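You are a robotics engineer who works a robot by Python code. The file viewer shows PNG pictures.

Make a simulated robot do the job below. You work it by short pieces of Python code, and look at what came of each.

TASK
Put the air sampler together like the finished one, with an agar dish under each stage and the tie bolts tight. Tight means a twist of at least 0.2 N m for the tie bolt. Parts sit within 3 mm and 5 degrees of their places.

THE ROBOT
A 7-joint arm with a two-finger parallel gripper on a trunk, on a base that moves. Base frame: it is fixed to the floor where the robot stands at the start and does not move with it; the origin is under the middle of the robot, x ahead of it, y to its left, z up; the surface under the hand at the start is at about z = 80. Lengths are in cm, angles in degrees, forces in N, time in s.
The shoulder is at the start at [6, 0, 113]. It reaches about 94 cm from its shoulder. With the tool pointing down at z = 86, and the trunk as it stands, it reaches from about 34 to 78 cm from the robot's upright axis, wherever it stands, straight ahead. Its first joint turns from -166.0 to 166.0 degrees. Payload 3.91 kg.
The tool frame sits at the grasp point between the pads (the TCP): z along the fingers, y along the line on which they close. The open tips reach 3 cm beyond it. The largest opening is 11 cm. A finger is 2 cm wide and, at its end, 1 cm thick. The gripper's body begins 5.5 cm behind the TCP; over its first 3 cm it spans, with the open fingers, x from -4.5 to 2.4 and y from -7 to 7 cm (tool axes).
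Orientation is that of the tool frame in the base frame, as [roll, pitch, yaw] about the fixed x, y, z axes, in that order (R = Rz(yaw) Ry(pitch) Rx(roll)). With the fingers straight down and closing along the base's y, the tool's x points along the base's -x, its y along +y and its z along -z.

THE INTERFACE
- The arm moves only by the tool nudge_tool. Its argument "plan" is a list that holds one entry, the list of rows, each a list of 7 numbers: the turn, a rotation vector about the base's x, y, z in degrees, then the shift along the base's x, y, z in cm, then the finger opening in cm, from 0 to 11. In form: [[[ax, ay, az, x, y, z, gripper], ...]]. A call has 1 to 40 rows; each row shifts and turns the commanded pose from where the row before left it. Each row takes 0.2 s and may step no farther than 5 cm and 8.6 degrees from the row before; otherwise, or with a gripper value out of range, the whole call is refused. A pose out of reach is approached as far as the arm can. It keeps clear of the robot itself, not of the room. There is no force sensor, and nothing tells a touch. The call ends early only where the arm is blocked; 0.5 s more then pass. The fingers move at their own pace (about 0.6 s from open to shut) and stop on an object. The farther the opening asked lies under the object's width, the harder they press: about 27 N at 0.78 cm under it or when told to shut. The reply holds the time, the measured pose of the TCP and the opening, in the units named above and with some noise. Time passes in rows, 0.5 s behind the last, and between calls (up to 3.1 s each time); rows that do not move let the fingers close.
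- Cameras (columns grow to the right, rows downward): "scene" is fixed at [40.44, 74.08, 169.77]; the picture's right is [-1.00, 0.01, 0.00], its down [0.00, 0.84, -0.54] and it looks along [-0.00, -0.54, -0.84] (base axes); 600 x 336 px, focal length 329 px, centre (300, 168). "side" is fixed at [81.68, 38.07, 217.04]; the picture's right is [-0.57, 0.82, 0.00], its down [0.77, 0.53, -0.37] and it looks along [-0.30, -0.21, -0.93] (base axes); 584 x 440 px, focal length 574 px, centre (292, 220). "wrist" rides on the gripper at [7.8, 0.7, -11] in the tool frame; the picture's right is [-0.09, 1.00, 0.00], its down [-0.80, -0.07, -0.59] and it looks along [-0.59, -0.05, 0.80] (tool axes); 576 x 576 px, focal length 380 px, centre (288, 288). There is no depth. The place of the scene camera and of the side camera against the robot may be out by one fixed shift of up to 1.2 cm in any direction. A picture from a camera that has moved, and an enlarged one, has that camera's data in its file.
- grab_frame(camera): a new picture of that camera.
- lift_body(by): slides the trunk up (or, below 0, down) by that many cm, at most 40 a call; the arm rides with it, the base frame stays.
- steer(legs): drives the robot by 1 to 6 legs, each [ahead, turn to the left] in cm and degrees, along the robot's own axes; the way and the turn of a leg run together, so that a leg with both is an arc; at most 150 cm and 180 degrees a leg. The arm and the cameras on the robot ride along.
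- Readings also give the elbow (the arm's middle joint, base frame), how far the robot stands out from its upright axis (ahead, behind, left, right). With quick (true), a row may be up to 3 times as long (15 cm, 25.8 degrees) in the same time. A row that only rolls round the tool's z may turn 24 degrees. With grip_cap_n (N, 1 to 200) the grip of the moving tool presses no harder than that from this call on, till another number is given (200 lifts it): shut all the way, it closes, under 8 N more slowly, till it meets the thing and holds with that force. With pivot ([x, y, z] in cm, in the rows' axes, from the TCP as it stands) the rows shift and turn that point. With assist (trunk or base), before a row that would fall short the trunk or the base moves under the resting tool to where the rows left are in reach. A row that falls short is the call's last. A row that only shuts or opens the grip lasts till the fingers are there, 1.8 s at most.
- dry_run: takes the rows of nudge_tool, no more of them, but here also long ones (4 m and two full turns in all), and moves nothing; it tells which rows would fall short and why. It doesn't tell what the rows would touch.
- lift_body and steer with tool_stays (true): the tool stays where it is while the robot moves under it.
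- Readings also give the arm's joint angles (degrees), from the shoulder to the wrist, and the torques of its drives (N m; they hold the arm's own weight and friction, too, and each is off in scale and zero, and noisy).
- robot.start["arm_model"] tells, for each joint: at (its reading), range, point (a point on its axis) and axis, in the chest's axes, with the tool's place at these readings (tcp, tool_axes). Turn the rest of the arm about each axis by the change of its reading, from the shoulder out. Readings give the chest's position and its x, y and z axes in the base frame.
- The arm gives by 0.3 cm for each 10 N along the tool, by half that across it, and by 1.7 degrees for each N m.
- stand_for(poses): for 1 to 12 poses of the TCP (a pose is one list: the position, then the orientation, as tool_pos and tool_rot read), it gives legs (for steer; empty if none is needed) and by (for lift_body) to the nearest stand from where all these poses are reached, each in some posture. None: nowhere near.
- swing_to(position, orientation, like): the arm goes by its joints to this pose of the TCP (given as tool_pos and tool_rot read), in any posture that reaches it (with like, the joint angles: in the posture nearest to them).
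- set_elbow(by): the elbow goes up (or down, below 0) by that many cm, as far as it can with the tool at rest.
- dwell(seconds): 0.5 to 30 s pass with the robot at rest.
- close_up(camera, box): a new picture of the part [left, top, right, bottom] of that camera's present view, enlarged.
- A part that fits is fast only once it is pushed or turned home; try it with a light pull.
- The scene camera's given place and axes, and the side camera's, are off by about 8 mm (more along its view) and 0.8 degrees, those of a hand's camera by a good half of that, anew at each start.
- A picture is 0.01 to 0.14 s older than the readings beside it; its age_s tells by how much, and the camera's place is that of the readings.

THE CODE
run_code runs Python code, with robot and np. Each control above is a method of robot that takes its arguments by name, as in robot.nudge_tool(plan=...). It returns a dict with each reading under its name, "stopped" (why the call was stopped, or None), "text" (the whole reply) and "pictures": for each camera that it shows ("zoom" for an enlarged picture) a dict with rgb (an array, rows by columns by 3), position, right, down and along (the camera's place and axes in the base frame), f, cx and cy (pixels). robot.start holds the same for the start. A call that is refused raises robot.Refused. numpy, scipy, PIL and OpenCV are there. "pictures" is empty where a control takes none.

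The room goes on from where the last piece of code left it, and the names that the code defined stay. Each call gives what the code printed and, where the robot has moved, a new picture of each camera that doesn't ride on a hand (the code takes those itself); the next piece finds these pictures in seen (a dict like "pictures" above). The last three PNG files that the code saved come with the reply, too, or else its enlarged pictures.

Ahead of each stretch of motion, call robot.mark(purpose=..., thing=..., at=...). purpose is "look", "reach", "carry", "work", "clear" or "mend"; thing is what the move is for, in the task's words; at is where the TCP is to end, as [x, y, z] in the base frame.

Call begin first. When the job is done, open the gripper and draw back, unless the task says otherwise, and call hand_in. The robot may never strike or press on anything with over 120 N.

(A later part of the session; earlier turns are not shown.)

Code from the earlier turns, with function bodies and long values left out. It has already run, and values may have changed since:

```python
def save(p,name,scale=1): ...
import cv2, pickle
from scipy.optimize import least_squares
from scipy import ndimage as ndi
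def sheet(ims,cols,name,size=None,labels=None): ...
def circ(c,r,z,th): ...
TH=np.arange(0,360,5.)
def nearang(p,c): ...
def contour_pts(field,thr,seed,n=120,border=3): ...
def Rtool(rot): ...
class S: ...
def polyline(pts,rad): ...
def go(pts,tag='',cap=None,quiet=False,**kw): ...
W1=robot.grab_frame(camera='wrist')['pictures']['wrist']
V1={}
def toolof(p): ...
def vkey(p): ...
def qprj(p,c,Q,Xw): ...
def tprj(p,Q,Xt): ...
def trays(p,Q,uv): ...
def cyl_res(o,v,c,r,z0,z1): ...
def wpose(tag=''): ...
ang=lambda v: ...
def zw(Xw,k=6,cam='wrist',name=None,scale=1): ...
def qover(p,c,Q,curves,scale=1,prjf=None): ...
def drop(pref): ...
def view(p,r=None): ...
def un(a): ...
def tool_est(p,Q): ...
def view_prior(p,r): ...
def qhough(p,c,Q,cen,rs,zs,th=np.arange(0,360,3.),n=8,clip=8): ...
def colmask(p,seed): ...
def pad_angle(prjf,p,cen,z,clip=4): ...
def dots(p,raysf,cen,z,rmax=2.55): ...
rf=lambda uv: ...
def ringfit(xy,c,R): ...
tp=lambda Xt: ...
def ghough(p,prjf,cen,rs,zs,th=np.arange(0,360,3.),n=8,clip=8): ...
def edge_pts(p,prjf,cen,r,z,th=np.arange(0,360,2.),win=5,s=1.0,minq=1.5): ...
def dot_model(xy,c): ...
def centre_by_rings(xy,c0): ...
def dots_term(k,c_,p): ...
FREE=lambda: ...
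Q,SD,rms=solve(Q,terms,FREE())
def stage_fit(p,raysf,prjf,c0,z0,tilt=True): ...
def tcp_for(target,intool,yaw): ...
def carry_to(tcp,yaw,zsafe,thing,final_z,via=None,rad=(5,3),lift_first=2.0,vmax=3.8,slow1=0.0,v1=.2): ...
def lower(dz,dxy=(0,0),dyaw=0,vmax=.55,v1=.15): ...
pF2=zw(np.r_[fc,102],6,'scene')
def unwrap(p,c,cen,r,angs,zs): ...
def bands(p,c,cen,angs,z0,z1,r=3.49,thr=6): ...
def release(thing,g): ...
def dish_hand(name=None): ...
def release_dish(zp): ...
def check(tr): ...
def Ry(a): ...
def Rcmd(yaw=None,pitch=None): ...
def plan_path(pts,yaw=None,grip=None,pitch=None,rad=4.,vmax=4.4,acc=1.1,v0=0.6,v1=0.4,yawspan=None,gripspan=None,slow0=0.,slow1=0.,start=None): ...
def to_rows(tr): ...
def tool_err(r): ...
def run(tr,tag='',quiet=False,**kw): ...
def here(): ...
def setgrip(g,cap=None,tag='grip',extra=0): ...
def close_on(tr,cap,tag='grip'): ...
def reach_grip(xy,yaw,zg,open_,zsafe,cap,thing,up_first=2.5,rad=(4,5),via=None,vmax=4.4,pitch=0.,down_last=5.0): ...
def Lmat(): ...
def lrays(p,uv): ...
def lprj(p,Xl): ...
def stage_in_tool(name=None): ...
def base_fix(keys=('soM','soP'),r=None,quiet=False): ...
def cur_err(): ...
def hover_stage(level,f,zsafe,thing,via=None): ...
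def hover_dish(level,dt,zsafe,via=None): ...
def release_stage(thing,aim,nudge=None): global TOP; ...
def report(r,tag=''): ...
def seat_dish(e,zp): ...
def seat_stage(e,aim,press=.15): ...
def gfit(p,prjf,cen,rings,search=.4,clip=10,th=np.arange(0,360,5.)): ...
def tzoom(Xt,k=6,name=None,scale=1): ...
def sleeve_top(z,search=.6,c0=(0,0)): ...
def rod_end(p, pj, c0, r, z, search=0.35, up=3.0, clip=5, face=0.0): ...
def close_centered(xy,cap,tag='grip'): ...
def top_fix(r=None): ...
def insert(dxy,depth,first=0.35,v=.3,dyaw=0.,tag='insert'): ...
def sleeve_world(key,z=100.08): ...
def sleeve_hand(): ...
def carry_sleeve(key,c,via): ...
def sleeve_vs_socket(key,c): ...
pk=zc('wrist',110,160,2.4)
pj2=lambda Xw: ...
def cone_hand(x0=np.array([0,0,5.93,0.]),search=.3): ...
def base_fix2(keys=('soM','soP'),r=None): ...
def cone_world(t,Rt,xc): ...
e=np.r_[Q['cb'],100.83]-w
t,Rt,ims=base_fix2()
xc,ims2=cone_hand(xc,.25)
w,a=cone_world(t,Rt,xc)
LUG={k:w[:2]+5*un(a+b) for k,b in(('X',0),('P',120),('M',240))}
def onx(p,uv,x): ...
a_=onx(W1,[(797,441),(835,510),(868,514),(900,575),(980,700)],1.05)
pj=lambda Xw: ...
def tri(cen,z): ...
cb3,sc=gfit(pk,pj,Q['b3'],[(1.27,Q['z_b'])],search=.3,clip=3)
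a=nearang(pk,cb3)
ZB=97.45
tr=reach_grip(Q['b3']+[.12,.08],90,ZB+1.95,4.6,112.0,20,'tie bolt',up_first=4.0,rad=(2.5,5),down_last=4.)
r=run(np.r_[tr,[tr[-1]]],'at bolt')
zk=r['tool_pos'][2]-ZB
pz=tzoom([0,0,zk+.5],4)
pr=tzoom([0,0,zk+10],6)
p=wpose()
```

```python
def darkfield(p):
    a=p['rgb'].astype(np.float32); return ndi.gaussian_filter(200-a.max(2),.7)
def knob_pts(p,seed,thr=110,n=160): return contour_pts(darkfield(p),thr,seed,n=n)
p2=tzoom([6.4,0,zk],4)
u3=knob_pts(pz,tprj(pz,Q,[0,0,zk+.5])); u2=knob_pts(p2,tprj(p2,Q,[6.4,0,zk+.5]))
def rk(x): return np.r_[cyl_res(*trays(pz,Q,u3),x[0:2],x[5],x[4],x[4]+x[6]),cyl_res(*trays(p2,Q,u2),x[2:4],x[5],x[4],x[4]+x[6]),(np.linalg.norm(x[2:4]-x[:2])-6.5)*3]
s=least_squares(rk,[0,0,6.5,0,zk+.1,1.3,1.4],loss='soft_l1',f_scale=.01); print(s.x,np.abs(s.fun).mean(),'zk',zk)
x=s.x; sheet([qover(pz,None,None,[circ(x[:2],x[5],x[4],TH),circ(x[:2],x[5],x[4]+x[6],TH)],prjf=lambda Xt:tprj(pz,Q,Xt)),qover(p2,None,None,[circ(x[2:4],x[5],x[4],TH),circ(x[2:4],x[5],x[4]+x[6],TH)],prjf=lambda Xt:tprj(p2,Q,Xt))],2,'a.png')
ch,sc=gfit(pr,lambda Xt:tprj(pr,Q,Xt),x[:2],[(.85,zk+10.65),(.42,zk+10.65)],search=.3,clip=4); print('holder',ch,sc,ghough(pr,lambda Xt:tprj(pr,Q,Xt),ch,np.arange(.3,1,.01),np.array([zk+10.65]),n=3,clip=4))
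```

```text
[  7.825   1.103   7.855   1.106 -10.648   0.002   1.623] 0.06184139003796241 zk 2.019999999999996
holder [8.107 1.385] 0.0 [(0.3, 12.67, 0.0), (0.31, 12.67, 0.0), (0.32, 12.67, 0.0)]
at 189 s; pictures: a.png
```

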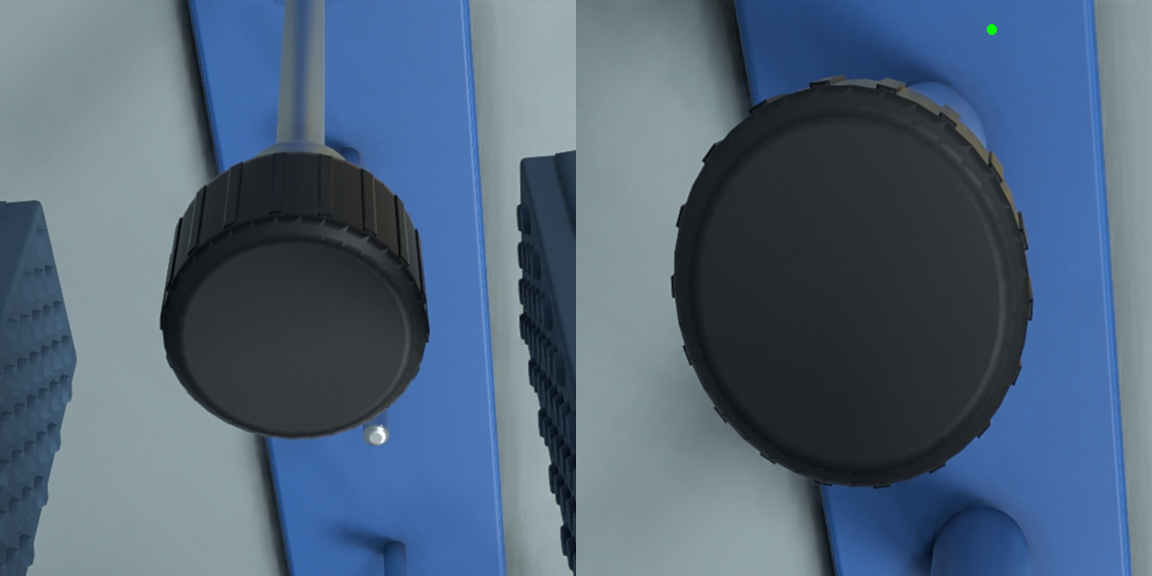

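```python
def rk(x): return np.r_[cyl_res(*trays(pz,Q,u3),x[0:2],x[4],x[3],x[3]+x[5]),cyl_res(*trays(p2,Q,u2),x[0:2]+6.5*un(x[2]),x[4],x[3],x[3]+x[5])]
s=least_squares(rk,[0,0,0,zk+.1,1.3,1.4],loss='soft_l1',f_scale=.01); print(s.x,np.abs(s.fun).mean(),'zk',zk)
x=s.x; sheet([qover(pz,None,None,[circ(x[:2],x[4],x[3],TH),circ(x[:2],x[4],x[3]+x[5],TH)],prjf=lambda Xt:tprj(pz,Q,Xt)),qover(p2,None,None,[circ(x[:2]+6.5*un(x[2]),x[4],x[3],TH)],prjf=lambda Xt:tprj(p2,Q,Xt))],2,'a.png')
ch,sc=gfit(pr,lambda Xt:tprj(pr,Q,Xt),x[:2],[(.85,zk+10.65),(.42,zk+10.65)],search=.3,clip=4); print('holder',ch,sc,ghough(pr,lambda Xt:tprj(pr,Q,Xt),ch,np.arange(.3,1,.01),np.array([zk+10.65]),n=3,clip=4))
```

```text
[-0.031  0.043 -0.371  0.874  1.195  7.18 ] 0.21582899265515643 zk 2.019999999999996
holder [-0.073  0.078] 0.6034069009706751 [(0.42, 12.67, 0.73), (0.33, 12.67, 0.61), (0.3, 12.67, 0.51)]
at 189 s; pictures: a.png
```

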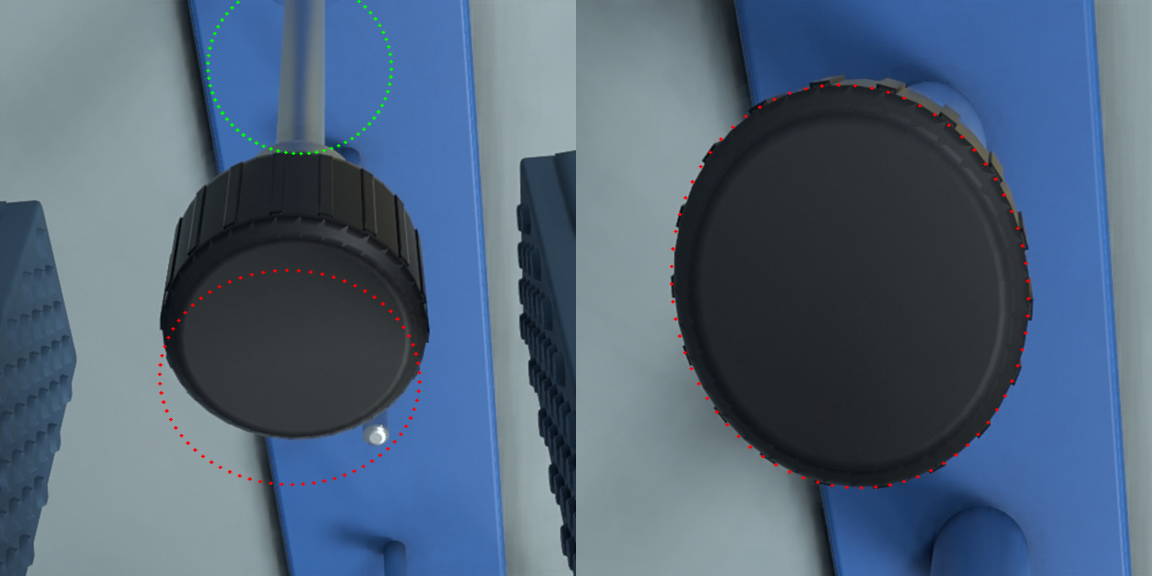

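```python
def drawpts(p,uv):
    im=p['rgb'].astype('uint8').copy()
    for u,v in uv: cv2.circle(im,(int(u*16-8),int(v*16-8)),18,(255,0,0),-1,cv2.LINE_AA,4)
    return im
print(pz['rgb'][330,295],pz['rgb'][180,295],pz['rgb'][100,300],pz['rgb'][300,30],pz['rgb'][300,100],pz['rgb'][100,220])
sheet([drawpts(pz,u3),drawpts(p2,u2)],2,'a.png')
```

```text
[51 56 59] [31 36 42] [ 64  85 119] [ 58  83 105] [140 157 161] [ 62 107 173]
at 189 s; pictures: a.png
```

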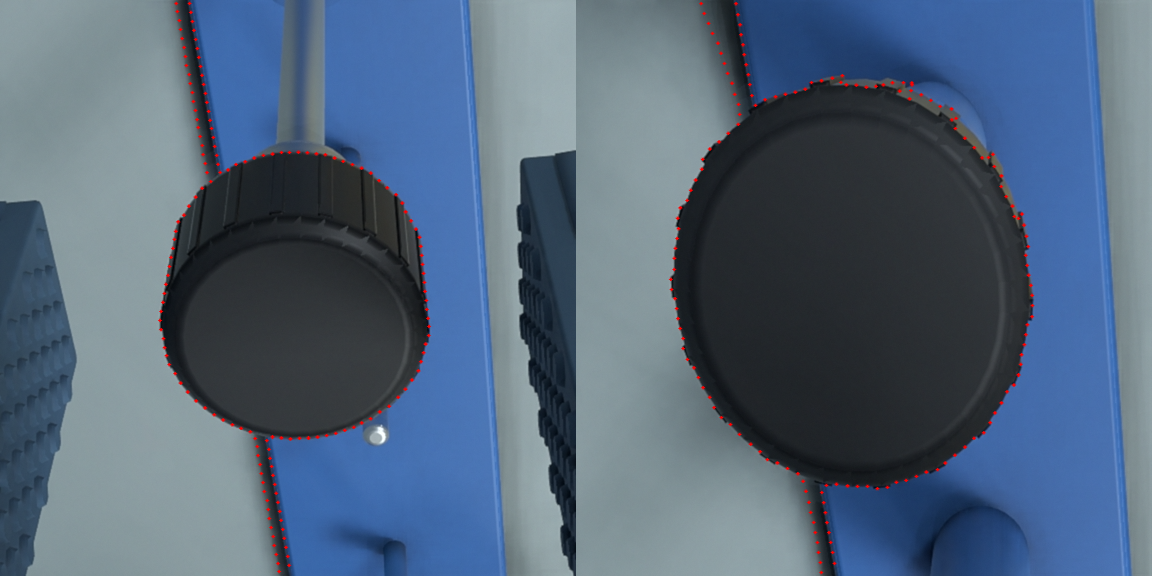

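```python
u3=knob_pts(pz,tprj(pz,Q,[0,0,zk+.5]),n=400); u2=knob_pts(p2,tprj(p2,Q,[6.4,0,zk+.5]),n=400)
x=np.array([-.1,0.05,-.4,zk+.1,1.3,1.4])
for thr in(.3,.1,.05):
    m3=np.abs(cyl_res(*trays(pz,Q,u3),x[0:2],x[4],x[3],x[3]+x[5]))<thr; m2=np.abs(cyl_res(*trays(p2,Q,u2),x[0:2]+6.5*un(x[2]),x[4],x[3],x[3]+x[5]))<thr
    def rk(x): return np.r_[cyl_res(*trays(pz,Q,u3[m3]),x[0:2],x[4],x[3],x[3]+x[5]),cyl_res(*trays(p2,Q,u2[m2]),x[0:2]+6.5*un(x[2]),x[4],x[3],x[3]+x[5])]
    s=least_squares(rk,x,loss='soft_l1',f_scale=.01); x=s.x
print(x,np.abs(s.fun).mean(),'zk',zk)
sheet([qover(pz,None,None,[circ(x[:2],x[4],x[3],TH),circ(x[:2],x[4],x[3]+x[5],TH)],prjf=lambda Xt:tprj(pz,Q,Xt))],1,'a.png')
```

```text
[-0.155  0.06  -1.316  1.936  1.306  1.286] 0.010175677667057036 zk 2.019999999999996
at 189 s; pictures: a.png
```

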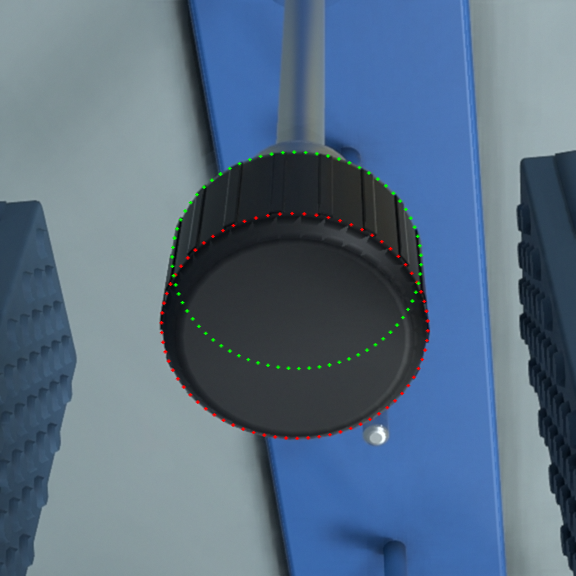

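```python
def knob_hand(c0=(0,0),z0=2.1,p=None,free_z=True,thr=110):
    p=p or tzoom([*c0,z0+.5],4); uv=knob_pts(p,tprj(p,Q,[*c0,z0+.5]),thr=thr,n=400); o,v=trays(p,Q,uv); x=np.r_[c0,z0].astype(float)
    for th_ in(.35,.12,.05):
        m=np.abs(cyl_res(o,v,x,1.306,x[2],x[2]+1.286))<th_
        s=least_squares(lambda x:np.r_[cyl_res(o,v[m],x,1.306,x[2],x[2]+1.286),(x[2]-z0)*(0.05 if free_z else 10)],x,loss='soft_l1',f_scale=.01); x=s.x
    im=qover(p,None,None,[circ(x,1.306,x[2],TH),circ(x,1.306,x[2]+1.286,TH)],prjf=lambda Xt:tprj(p,Q,Xt))
    print('  knob',x,'n',m.sum(),'res %.3f'%np.abs(s.fun).mean()); return x,im
def close_at(dt,cap,tag='grip'):
    a=here(); b=a.copy(); b[:3]+=Rcmd()@np.array(dt,float); c_=b.copy(); c_[4]=0
    return run(np.array([a,b,b,c_]),tag,grip_cap_n=cap)
r=close_at([-0.14,0.05,-0.18],20)
xk,im=knob_hand((0,0),2.12,free_z=False); ZK=2.12
pr=tzoom([0,0,ZK+10],6); sheet([im,pr['rgb']],2,'a.png')
```

```text
grip t=190.9 cmd [73.16 -4.45 99.58] yaw 90.0 | err [-0.04 -0.1   0.22] [-0.1 -0.1  0. ] gap 2.5 stop None chest [0.01, 0.02, 112.97] 
   q [16.9, 59.1, 28.7, 57.7, -26.2, 68.6, -81.1] tq [-0.56, -25.82, 3.33, -7.26, 0.06, 0.06, -0.03]
  knob [ 0.061 -0.001  2.12 ] n 91 res 0.007
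at 191 s; pictures: scene, side, a.png
```

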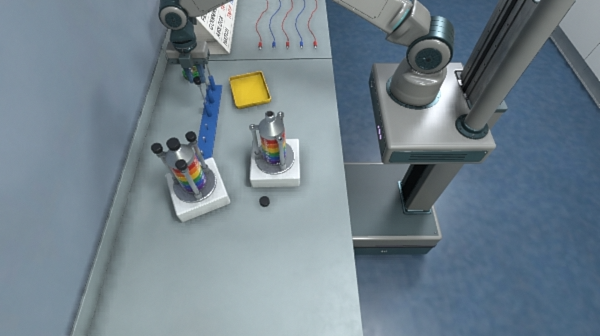

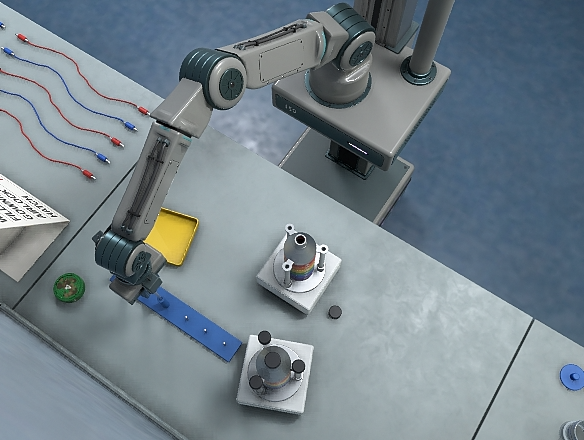

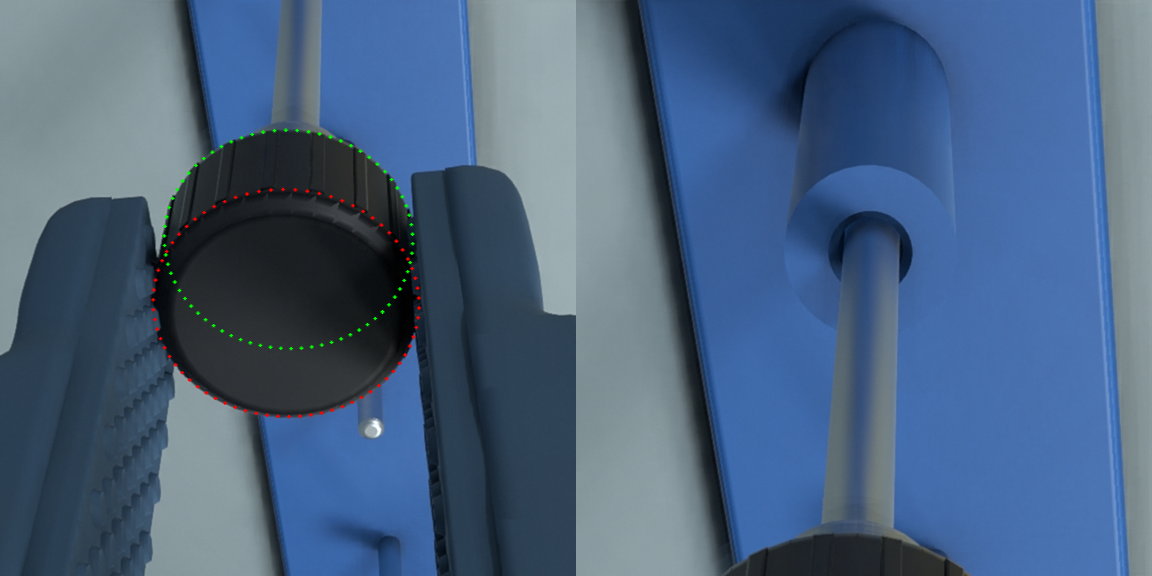

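```python
ZTIP=18.9
def carry_bolt(key,yaw,via,ztop,zh):
    goal=np.r_[LUG[key]-(Rcmd(yaw)@np.array([xk[0],0,0]))[:2]+[0.05,0.08],zh]
    robot.mark(purpose='carry',thing='tie bolt',at=[float(goal[0]),float(goal[1]),106.2])
    pts=[[S.pos[0],S.pos[1],111.0]]+via+[[goal[0],goal[1],ztop],goal]
    rads=[4]+[6]*len(via)+[2.0]; _,s,sk=polyline([S.pos]+pts,rads)
    tr=plan_path(pts,yaw=yaw,rad=rads,yawspan=(7.0,sk[-1]-2.),v0=.7,slow0=1.5,acc=.5,vmax=3.6,v1=.2,slow1=.3)
    return tr
tr=carry_bolt('X',180,[[58.5,12,124.0]],124.0,121.0); print(tr.round(1)); assert check(tr)
r=run(tr,'hover'); print(r['text'])
p=wpose(); pt=tzoom([0,0,ZTIP],6); ps=zw(np.r_[LUG['X'],102],6,'scene'); sheet([p['rgb'],pt['rgb']],2,'a.png'); save(ps,'b.png',2)
```

```text
[[ 73.2  -4.4  99.6  90.    0.    0. ]
 [ 73.2  -4.4 100.3  90.    0.    0. ]
 [ 73.2  -4.4 101.   90.    0.    0. ]
 [ 73.2  -4.4 101.9  90.    0.    0. ]
 [ 73.2  -4.4 103.2  90.    0.    0. ]
 [ 73.2  -4.4 105.1  90.    0.    0. ]
 [ 73.1  -4.4 107.5  91.2   0.    0. ]
 [ 72.5  -3.8 110.2  96.1   0.    0. ]
 [ 71.1  -2.1 112.7 103.3   0.    0. ]
 [ 69.4  -0.2 114.4 111.3   0.    0. ]
 [ 67.7   1.6 115.8 119.3   0.    0. ]
 [ 66.2   3.3 117.2 127.3   0.    0. ]
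 [ 64.7   5.  118.5 135.3   0.    0. ]
 [ 63.2   6.7 119.8 143.3   0.    0. ]
 [ 61.7   8.4 121.1 151.3   0.    0. ]
 [ 60.   10.3 122.5 159.3   0.    0. ]
 [ 58.2  12.4 123.5 167.1   0.    0. ]
 [ 56.4  14.4 124.  173.    0.    0. ]
 [ 55.   16.1 124.  177.    0.    0. ]
 [ 54.1  17.2 123.3 179.5   0.    0. ]
 [ 53.8  17.5 122.2 180.    0.    0. ]
 [ 53.7  17.6 121.5 180.    0.    0. ]
 [ 53.7  17.6 121.2 180.    0.    0. ]
 [ 53.7  17.6 121.  180.    0.    0. ]]
dry: every row is in reach
hover t=195.8 cmd [ 53.72  17.59 121.  ] yaw 180.0 | err [-0.06 -0.21  0.19] [-0.   0.  -0.1] gap 2.5 stop None chest [0.05, 0.04, 113.15] 
   q [20.2, 28.7, 58.3, 87.0, -24.8, 78.3, -139.9] tq [-0.33, -16.07, 4.34, -7.43, 0.0, -0.08, -0.02]
time: 195.8
tool_pos: [53.66, 17.38, 121.19]
tool_rot: [180.0, 0.0, -0.1]
finger_gap: 2.5
joint angles: [20.2, 28.7, 58.3, 87.0, -24.8, 78.3, -139.9]
joint torques: [-0.33, -16.07, 4.34, -7.43, 0.0, -0.08, -0.02]
elbow: [25.71, -3.83, 145.12]
joints allow a turn about the tool's z of: [330.0, -60.0]
trunk travel left (down, up): [-57.5, 3.5]
robot x, y, heading: [-0.02, -0.06, -0.2]
stands out: [63.9, 25.0, 25.8, 25.8]
chest position: [0.05, 0.04, 113.15]
chest axes: [[1.0, 0.0, 0.0], [0.0, 1.0, 0.0], [0.0, 0.0, 1.0]]
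 cam-implied tool [ 53.53  17.35 121.25] err [-0.19 -0.24  0.25] [-0.28  0.04 -0.03]
at 196 s; pictures: scene, side, a.png, b.png
```

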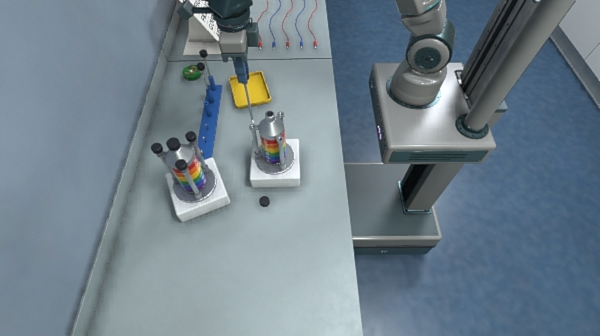

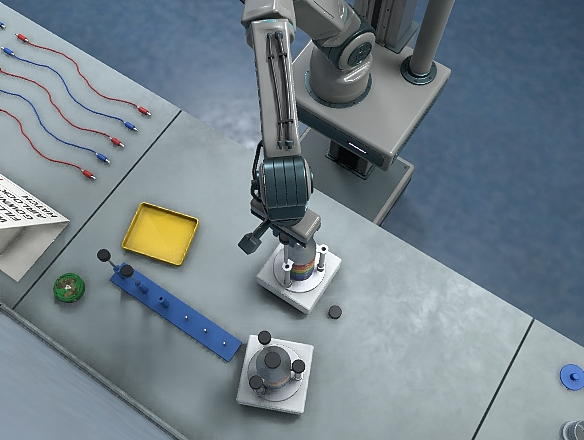

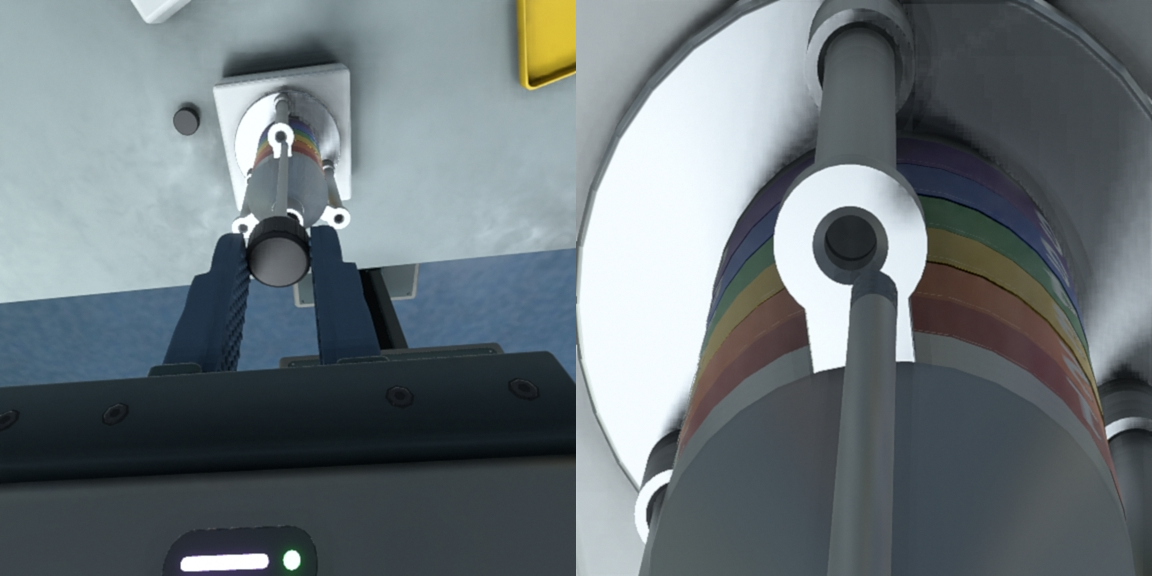

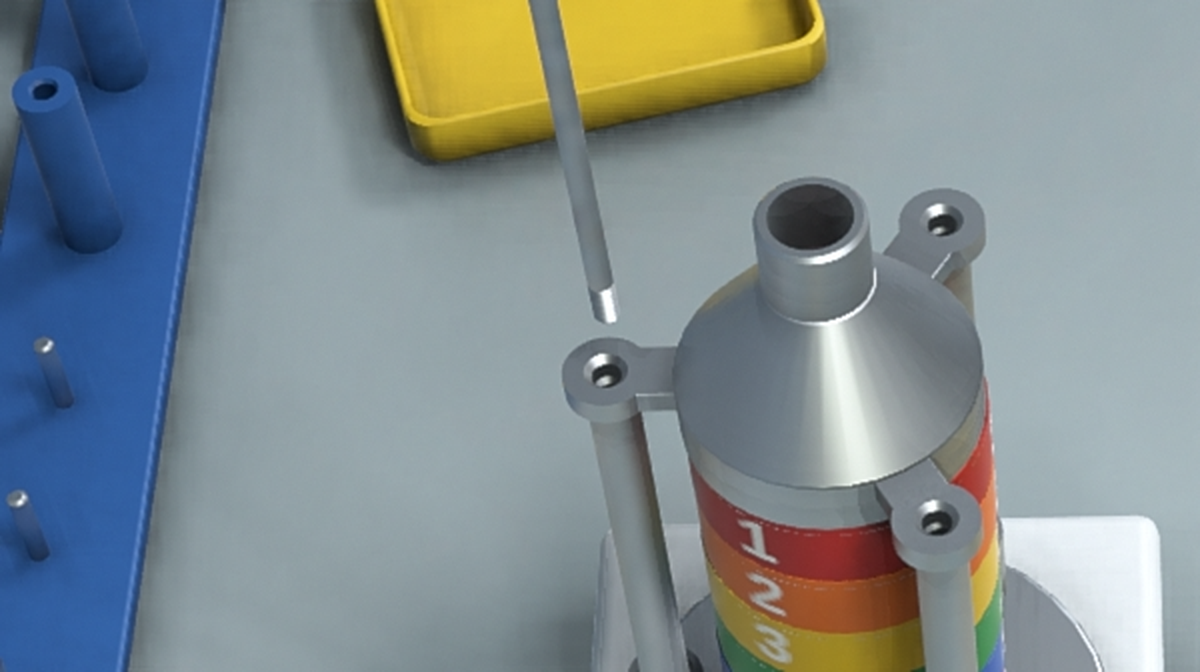

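```python
ZLUG=100.78
def tip_vs_lug(key,ztip,c0=(0,0),use_scene=True,name='a.png',search=.45):
    r=S.last; pt=tzoom([0,0,ztip],6); k=vkey(pt); Q[k]=view_prior(pt,r); t,Rt=tool_est(pt,Q); pj=lambda Xt:tprj(pt,Q,Xt)
    zl=t[2]-ZLUG; l0=Rt.T@(np.r_[LUG[key],ZLUG]-t); th=np.arange(-135,136,5.)
    lt,sc=gfit(pt,pj,l0[:2],[(.5,zl,th),(1.0,zl,np.arange(-100,101,5.))],search=.3,clip=10)
    c,s2,im=rod_end(pt,pj,c0,.3,ztip,search=search,up=1.0,clip=8)
    d=Rt@(np.r_[lt,zl]-np.r_[c,ztip]); print('  wrist: lug',lt,round(sc,2),'tip',c,round(s2,2),'to go',d)
    ims=[qover(pt,None,None,[circ(lt,.5,zl,th),circ(lt,1,zl,th),circ(c,.3,ztip,np.arange(-90,91,15.))],2,prjf=pj)[288:864,288:864]]
    if use_scene:
        ps=zw(np.r_[LUG[key],102],6,'scene'); pjs=lambda Xw:qprj(ps,'scene',Q,Xw); a=nearang(ps,LUG[key])
        ls,sc=gfit(ps,pjs,LUG[key],[(.5,ZLUG),(1.0,ZLUG,a+np.arange(-100,101,5.))],search=.12,clip=10)
        w=np.r_[ls,ZLUG]-d; pjf=lambda Xl:pjs(np.c_[Xl[:,0],Xl[:,1],2*w[2]-Xl[:,2]])
        cs,s3,_=rod_end(ps,pjf,w[:2],.3,w[2],face=a,search=.3,up=1.0,clip=12)
        uv_s=pjs(np.r_[cs,w[2]]); uv_w=pj(np.r_[c,ztip]); L=np.r_[lt,zl]
        s=least_squares(lambda x:np.r_[(pjs(np.r_[ls,ZLUG]-x)-uv_s),(pj(L-Rt.T@x)-uv_w)],d); d=s.x
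        print('  scene: lug shift',ls-LUG[key],round(sc,2),'tip score',round(s3,2),'-> to go',d,'res',s.fun.round(1),'tip in tool',L-Rt.T@d)
        im=qover(ps,'scene',Q,[circ(ls,1,ZLUG,TH[::2]),circ(np.r_[ls,ZLUG]-d,.3,ZLUG-d[2],a+np.arange(-90,91,30.))],5); u,v=pjs(np.r_[ls,ZLUG+.8])*5; ims.append(im[int(v)-288:int(v)+288,int(u)-288:int(u)+288])
    sheet(ims,2,name); return d
d=tip_vs_lug('X',18.7)
```

```text
wrist: lug [ 0.147 -0.192] 1.0 tip [-0.328  0.083] 0.97 to go [ 0.475  0.27  -1.73 ]
  scene: lug shift [ 0.016 -0.017] 0.73 tip score 0.95 -> to go [ 0.419  0.266 -1.869] res [ 4.9 -2.9 -0.9 -1.3] tip in tool [-0.272  0.079 18.56 ]
at 196 s; pictures: a.png
```

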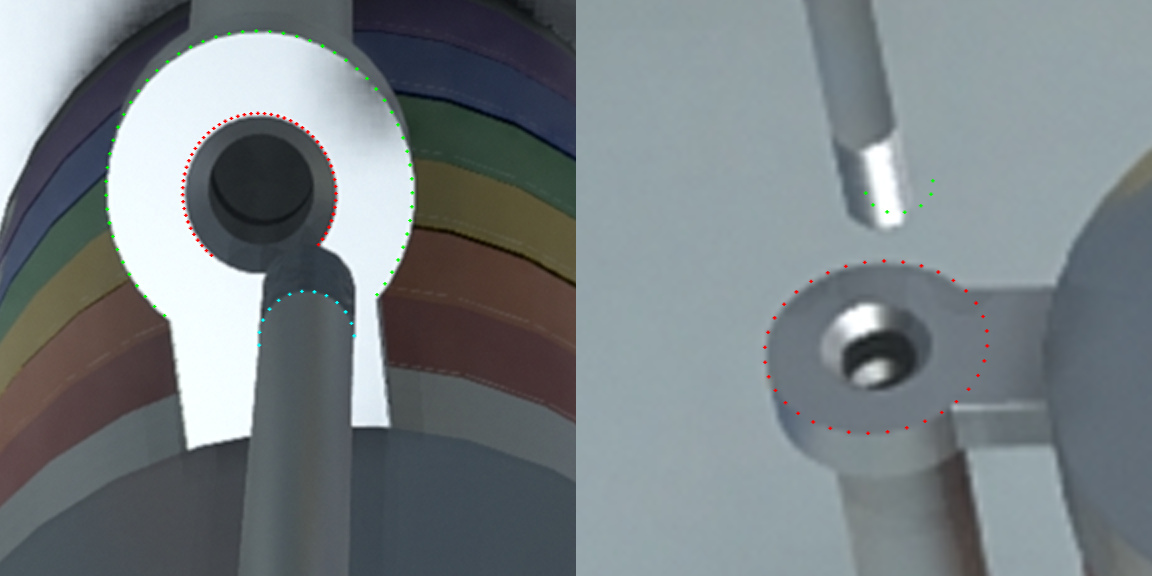

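```python
d=tip_vs_lug('X',17.65,c0=(-.05,.08),search=.15)
```

```text
wrist: lug [ 0.139 -0.188] 1.0 tip [-0.047  0.114] 0.97 to go [ 0.186  0.295 -2.78 ]
  scene: lug shift [ 0.019 -0.017] 0.73 tip score 0.9 -> to go [ 0.211  0.291 -2.684] res [ 0.4 -0.2 -0.1 -0.1] tip in tool [-0.073  0.11  17.746]
at 196 s; pictures: a.png
```

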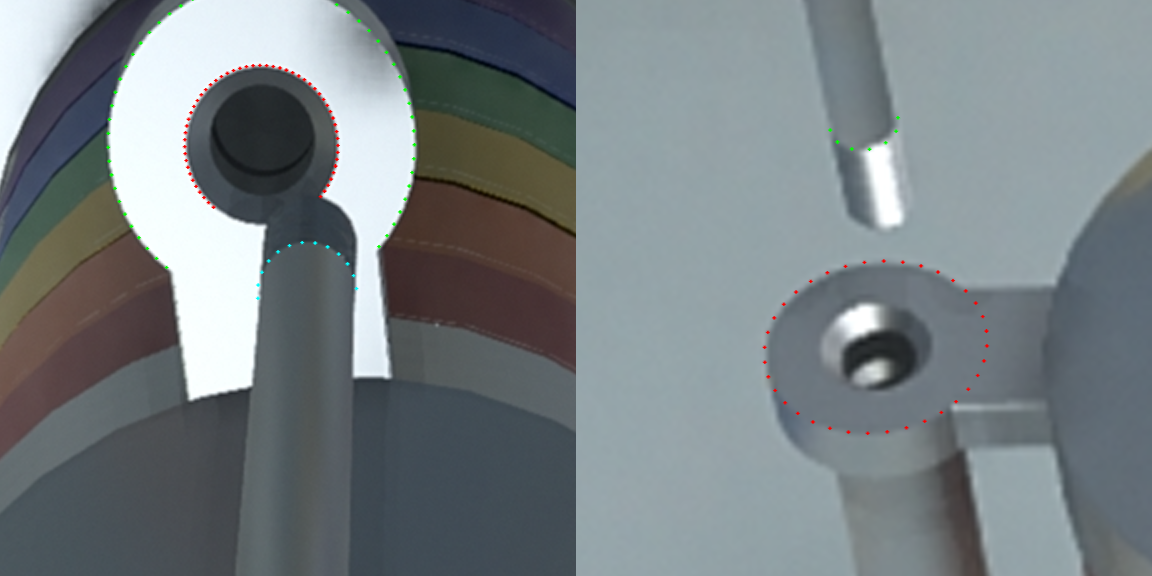

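```python
t,Rt=tool_est(tzoom([0,0,18]),Q)
pc=zw(t+[0,0,-4],6,'scene'); pjs=lambda Xw:qprj(pc,'scene',Q,Xw); a=nearang(pc,t); cen=(t+Rt@np.array([.04,.02,4]))[:2]
print('collar',[(r_,round(t[2]-z_,2),s_) for r_,z_,s_ in ghough(pc,pjs,cen,np.arange(.6,.85,.02),np.arange(t[2]-6,t[2]-4.2,.04),th=a+np.arange(-85,86,5.),n=3,clip=15)])
print('knob low',[(r_,round(t[2]-z_,2),s_) for r_,z_,s_ in ghough(pc,pjs,cen,np.array([1.3]),np.arange(t[2]-4.2,t[2]-2.8,.04),th=a+np.arange(-85,86,5.),n=2,clip=30)])
pjf=lambda Xw:qprj(pF2,'scene',Q,Xw); a=nearang(pF2,Q['fP'])
print('model knob low',ghough(pF2,pjf,Q['fP'],np.array([1.3]),np.arange(101.5,103,.04),th=a+np.arange(-85,86,5.),n=2,clip=30),'model lug',ghough(pF2,pjf,Q['fP'],np.array([1.0]),np.arange(99.7,101.3,.04),th=a+np.arange(-85,86,5.),n=3,clip=10))
save(pc,'b.png',1.5)
a_=here(); b=a_.copy(); b[:3]+=[0.21,0.27,-0.5]; rows=[a_,b]
for dz in(.3,.3,.3,.3,.35,.4,.45,.4): b=b.copy(); b[2]-=dz; rows.append(b)
r=run(np.array(rows),'enter')
pt=tzoom([0,0,16.5],6); ps=zw(np.r_[LUG['X'],102],6,'scene'); sheet([pt['rgb'],ps['rgb']],2,'a.png'); xk2,im=knob_hand(xk[:2],ZK,free_z=False)
```

```text
collar [(0.74, np.float64(4.88), 0.85), (0.82, np.float64(4.4), 0.65), (0.6, np.float64(5.68), 0.19)]
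knob low [(1.3, np.float64(3.44), 0.35), (1.3, np.float64(3.96), 0.31)]
model knob low [(1.3, 102.42, 0.53), (1.3, 101.5, 0.23)] model lug [(1.0, 100.86, 0.95), (1.0, 100.22, 0.75), (1.0, 101.26, 0.46)]
enter t=197.9 cmd [ 53.93  17.86 117.7 ] yaw 180.0 | err [-0.1  -0.1   0.13] [-0.1  0.1 -0.1] gap 2.5 stop None chest [0.06, 0.05, 113.15] 
   q [19.2, 30.4, 57.0, 90.3, -26.4, 73.9, -138.3] tq [-0.79, -16.15, 4.3, -7.34, -0.02, -0.16, 0.02]
  knob [0.053 0.    2.12 ] n 138 res 0.007
at 198 s; pictures: scene, side, b.png, a.png
```

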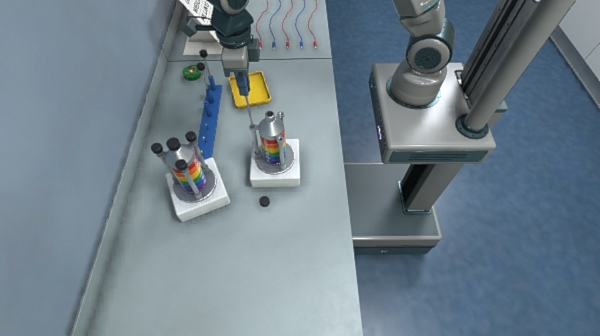

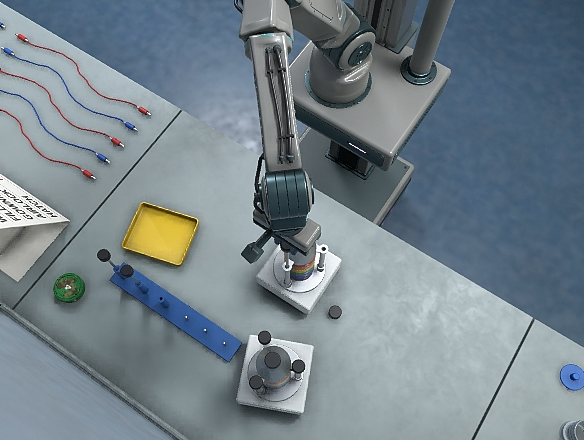

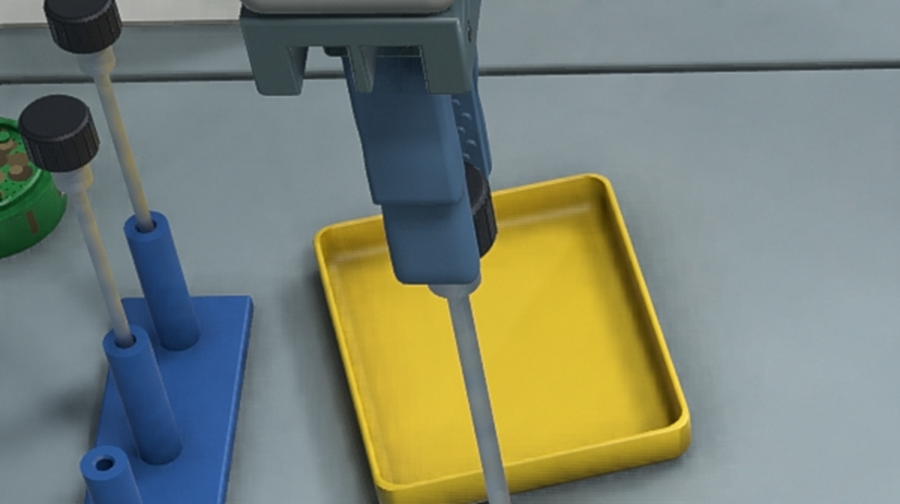

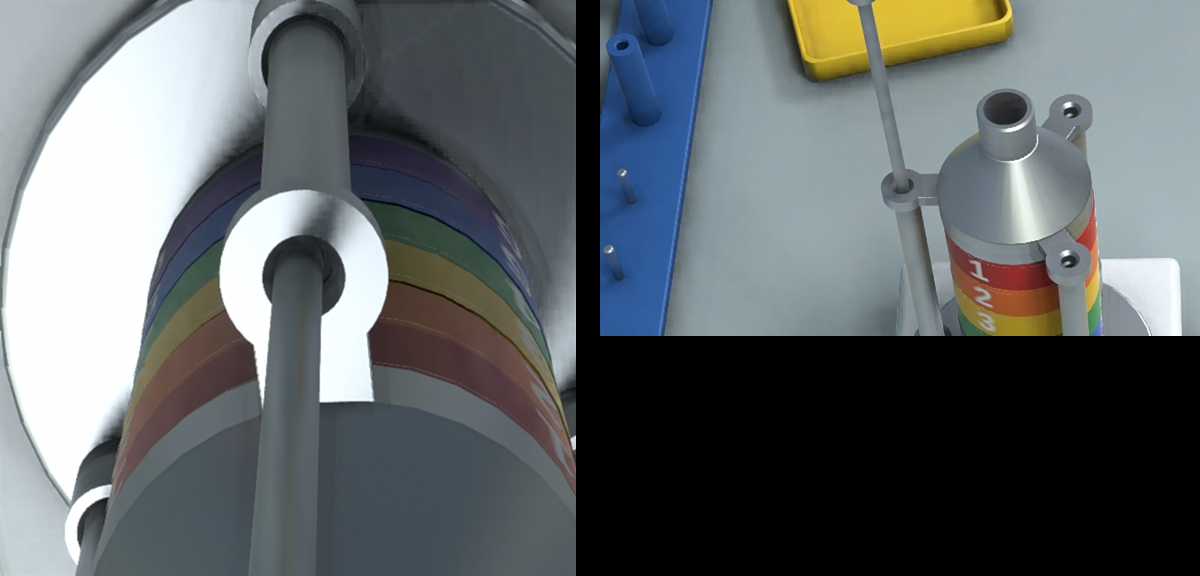

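```python
def lug_in_tool(key,name=None):
    r=S.last; t0=np.array(r['tool_pos']); Rt=Rtool(r['tool_rot']); l0=Rt.T@(np.r_[LUG[key],ZLUG]-t0)
    p=tzoom(l0,5); pj=lambda Xt:tprj(p,Q,Xt); zl=0.75*t0[2]+.25*toolof(p)[0][2]-ZLUG
    lt,sc=gfit(p,pj,l0[:2],[(1.0,zl,np.arange(-100,101,5.))],search=.3,clip=10); print('  lug in tool',lt,round(zl,2),round(sc,2),'by reading',l0[:2])
    return lt,qover(p,None,None,[circ(lt,1,zl,np.arange(-100,101,5.))],prjf=pj)
r=go([S.pos+[-0.15,-0.2,-4],[S.pos[0]-0.15,S.pos[1]-0.2,106.6]],rad=1,vmax=1.3,acc=.25,v0=.4,v1=.2)
lt,im=lug_in_tool('X'); xk2,im2=knob_hand(xk[:2],ZK,free_z=False); ps=zw(np.r_[LUG['X'],102],6,'scene'); sheet([im,im2,ps['rgb']],2,'a.png')
```

```text
t=200.6 cmd [ 53.78  17.66 106.6 ] yaw 180.0 | err [-0.09 -0.11  0.23] [-0.   0.  -0.1] gap 2.5 stop None chest [-0.04, 0.02, 113.1] 
   q [17.4, 37.1, 52.9, 99.9, -33.8, 60.4, -132.6] tq [-0.87, -17.27, 4.77, -6.63, 0.02, 0.08, -0.03]
  lug in tool [0.05  0.058] 6.05 0.88 by reading [0.044 0.044]
  knob [ 0.053 -0.008  2.12 ] n 30 res 0.010
at 201 s; pictures: scene, side, a.png
```

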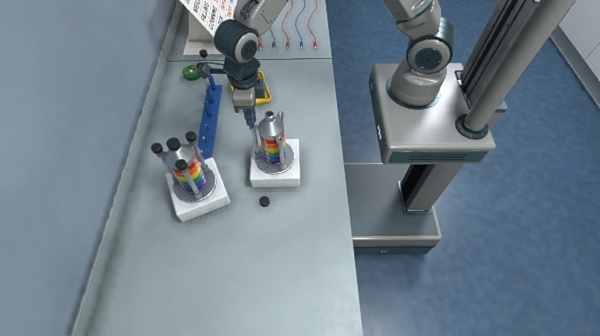

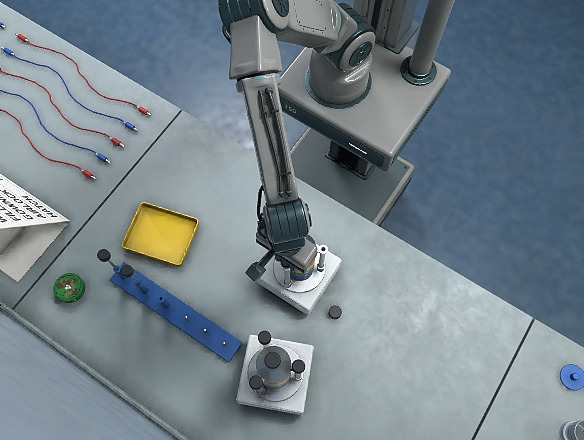

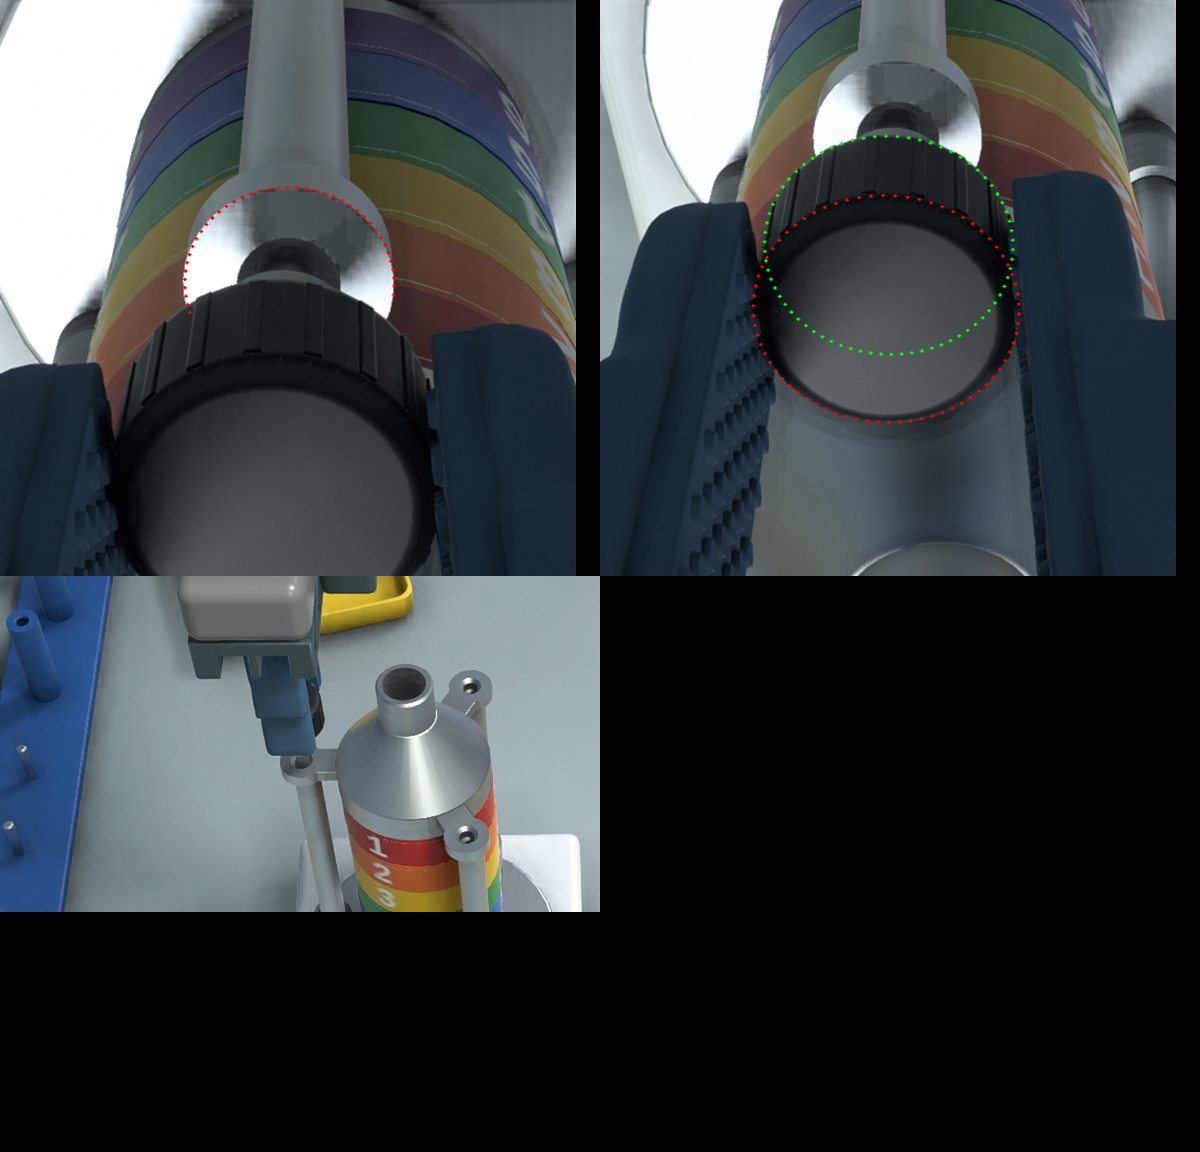

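```python
robot.mark(purpose='work',thing='tie bolt',at=[float(LUG['X'][0]),float(LUG['X'][1]),105.7])
r=lower(0.8,[0,-0.04],vmax=.25,v1=.15)
def gap_now(key):
    # collar-to-lug gap from the hand camera: lug edge against the knob's lower edge
    lt,im=lug_in_tool(key); return im
im=gap_now('X'); xk2,im2=knob_hand(xk[:2],ZK,free_z=False); print(r['text'].split('\n')[7]); sheet([im,zw(np.r_[LUG['X'],102],6,'scene')['rgb']],2,'a.png')
```

```text
t=201.7 cmd [ 53.78  17.62 105.8 ] yaw 180.0 | err [ 0.01 -0.15  0.26] [-0.1  0.1 -0.1] gap 2.5 stop None chest [0.04, 0.1, 112.99] 
   q [17.0, 37.8, 52.4, 100.2, -34.3, 59.7, -132.3] tq [-0.87, -14.75, 3.57, -5.87, -0.36, -0.48, -0.03]
  lug in tool [0.114 0.023] 5.28 0.87 by reading [-0.047 -0.045]
  knob [-0.024 -0.068  2.12 ] n 28 res 0.023
joints allow a turn about the tool's z of: [360.0, -60.0]
at 202 s; pictures: scene, side, a.png
```

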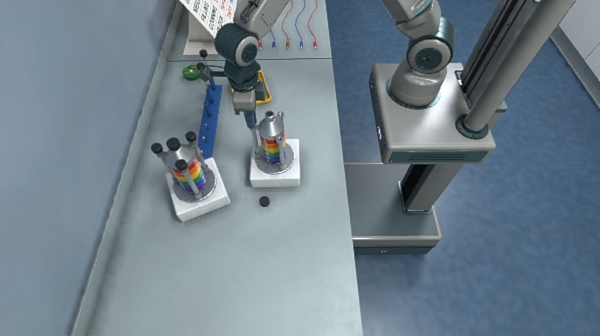

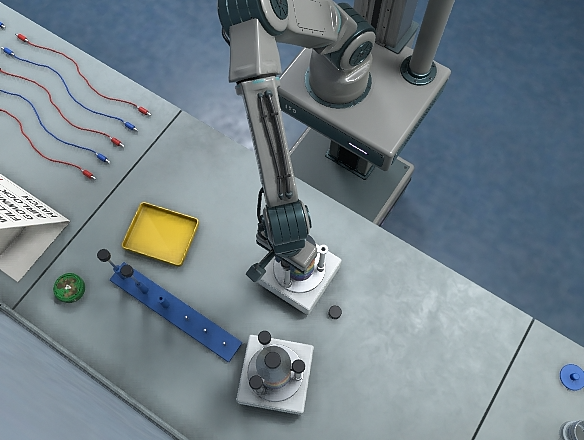

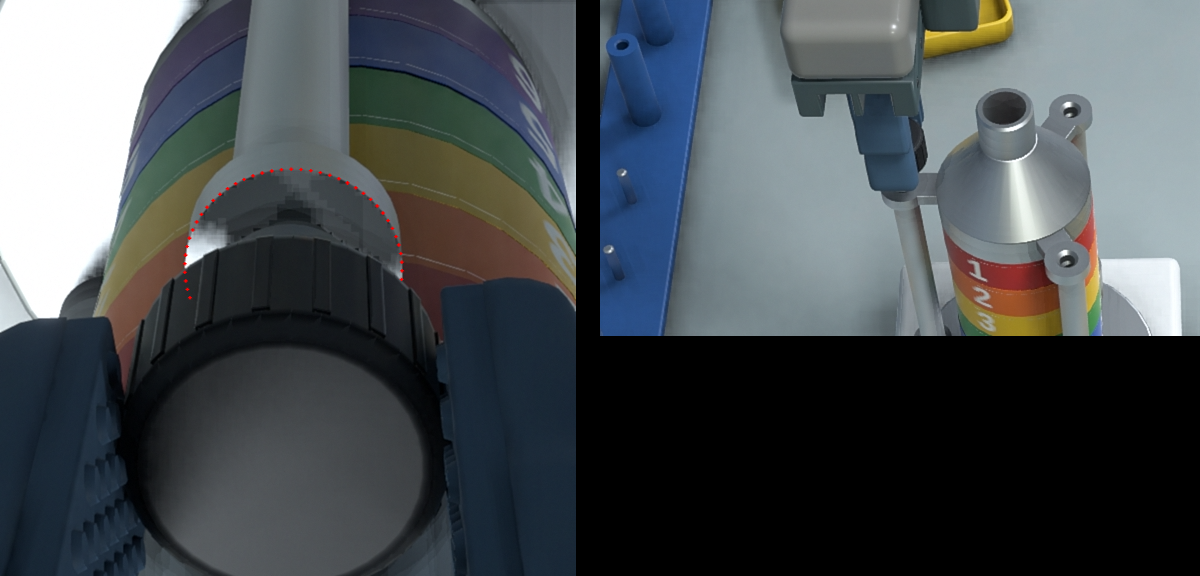

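```python
def spin(deg,step=20.,dz=0.,tag='turn',cap=None,grip=None,ramp=True):
    # deg>0: clockwise seen from above
    a=here(); n=int(np.ceil(abs(deg)/step)); st=np.ones(n)
    if ramp and n>=4: st=np.ones(n+1); st[0]=st[-1]=.5
    st=st/st.sum()*deg; rows=[a]
    for i,s_ in enumerate(st):
        b=rows[-1].copy(); b[3]-=s_
        if grip is not None: b[4]=grip
        if dz and step<=8.5: b[2]-=dz*s_/deg
        rows.append(b)
    return run(np.array(rows),tag,**({'grip_cap_n':cap} if cap else {}))
def twist(r): 
    dp,e=tool_err(r); print('   twist: tq7 %.2f  yaw lag %.2f  z %.2f'%(r['joint torques'][6],e[2],r['tool_pos'][2]))
r=spin(90,step=18); twist(r)
ps=zw(np.r_[LUG['X'],102],6,'scene'); im=gap_now('X'); sheet([im,ps['rgb']],2,'a.png')
def crop(p,c,Xw,k=5,h=280):
    im=cv2.resize(p['rgb'].astype('uint8'),None,fx=k,fy=k,interpolation=cv2.INTER_CUBIC); u,v=qprj(p,c,Q,Xw)*k; return im[max(int(v)-h,0):int(v)+h,max(int(u)-h,0):int(u)+h]
sheet([crop(ps,'scene',np.r_[LUG['X'],102]),crop(pF2,'scene',np.r_[Q['fX'],102])],2,'b.png')
```

```text
turn t=203.3 cmd [ 53.78  17.62 105.8 ] yaw 90.0 | err [ 0.04 -0.12  0.23] [-0.2 -0.   0.1] gap 2.5 stop None chest [0.05, 0.11, 112.97] 
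   q [2.9, 30.7, 30.9, 100.2, -18.8, 54.5, -54.6] tq [-1.01, -16.96, 2.16, -7.0, -0.05, -0.37, 0.03]
   twist: tq7 0.03  yaw lag 0.10  z 106.03
  lug in tool [ 0.07  -0.044] 5.26 0.7 by reading [-0.025  0.086]
at 203 s; pictures: scene, side, a.png, b.png
```

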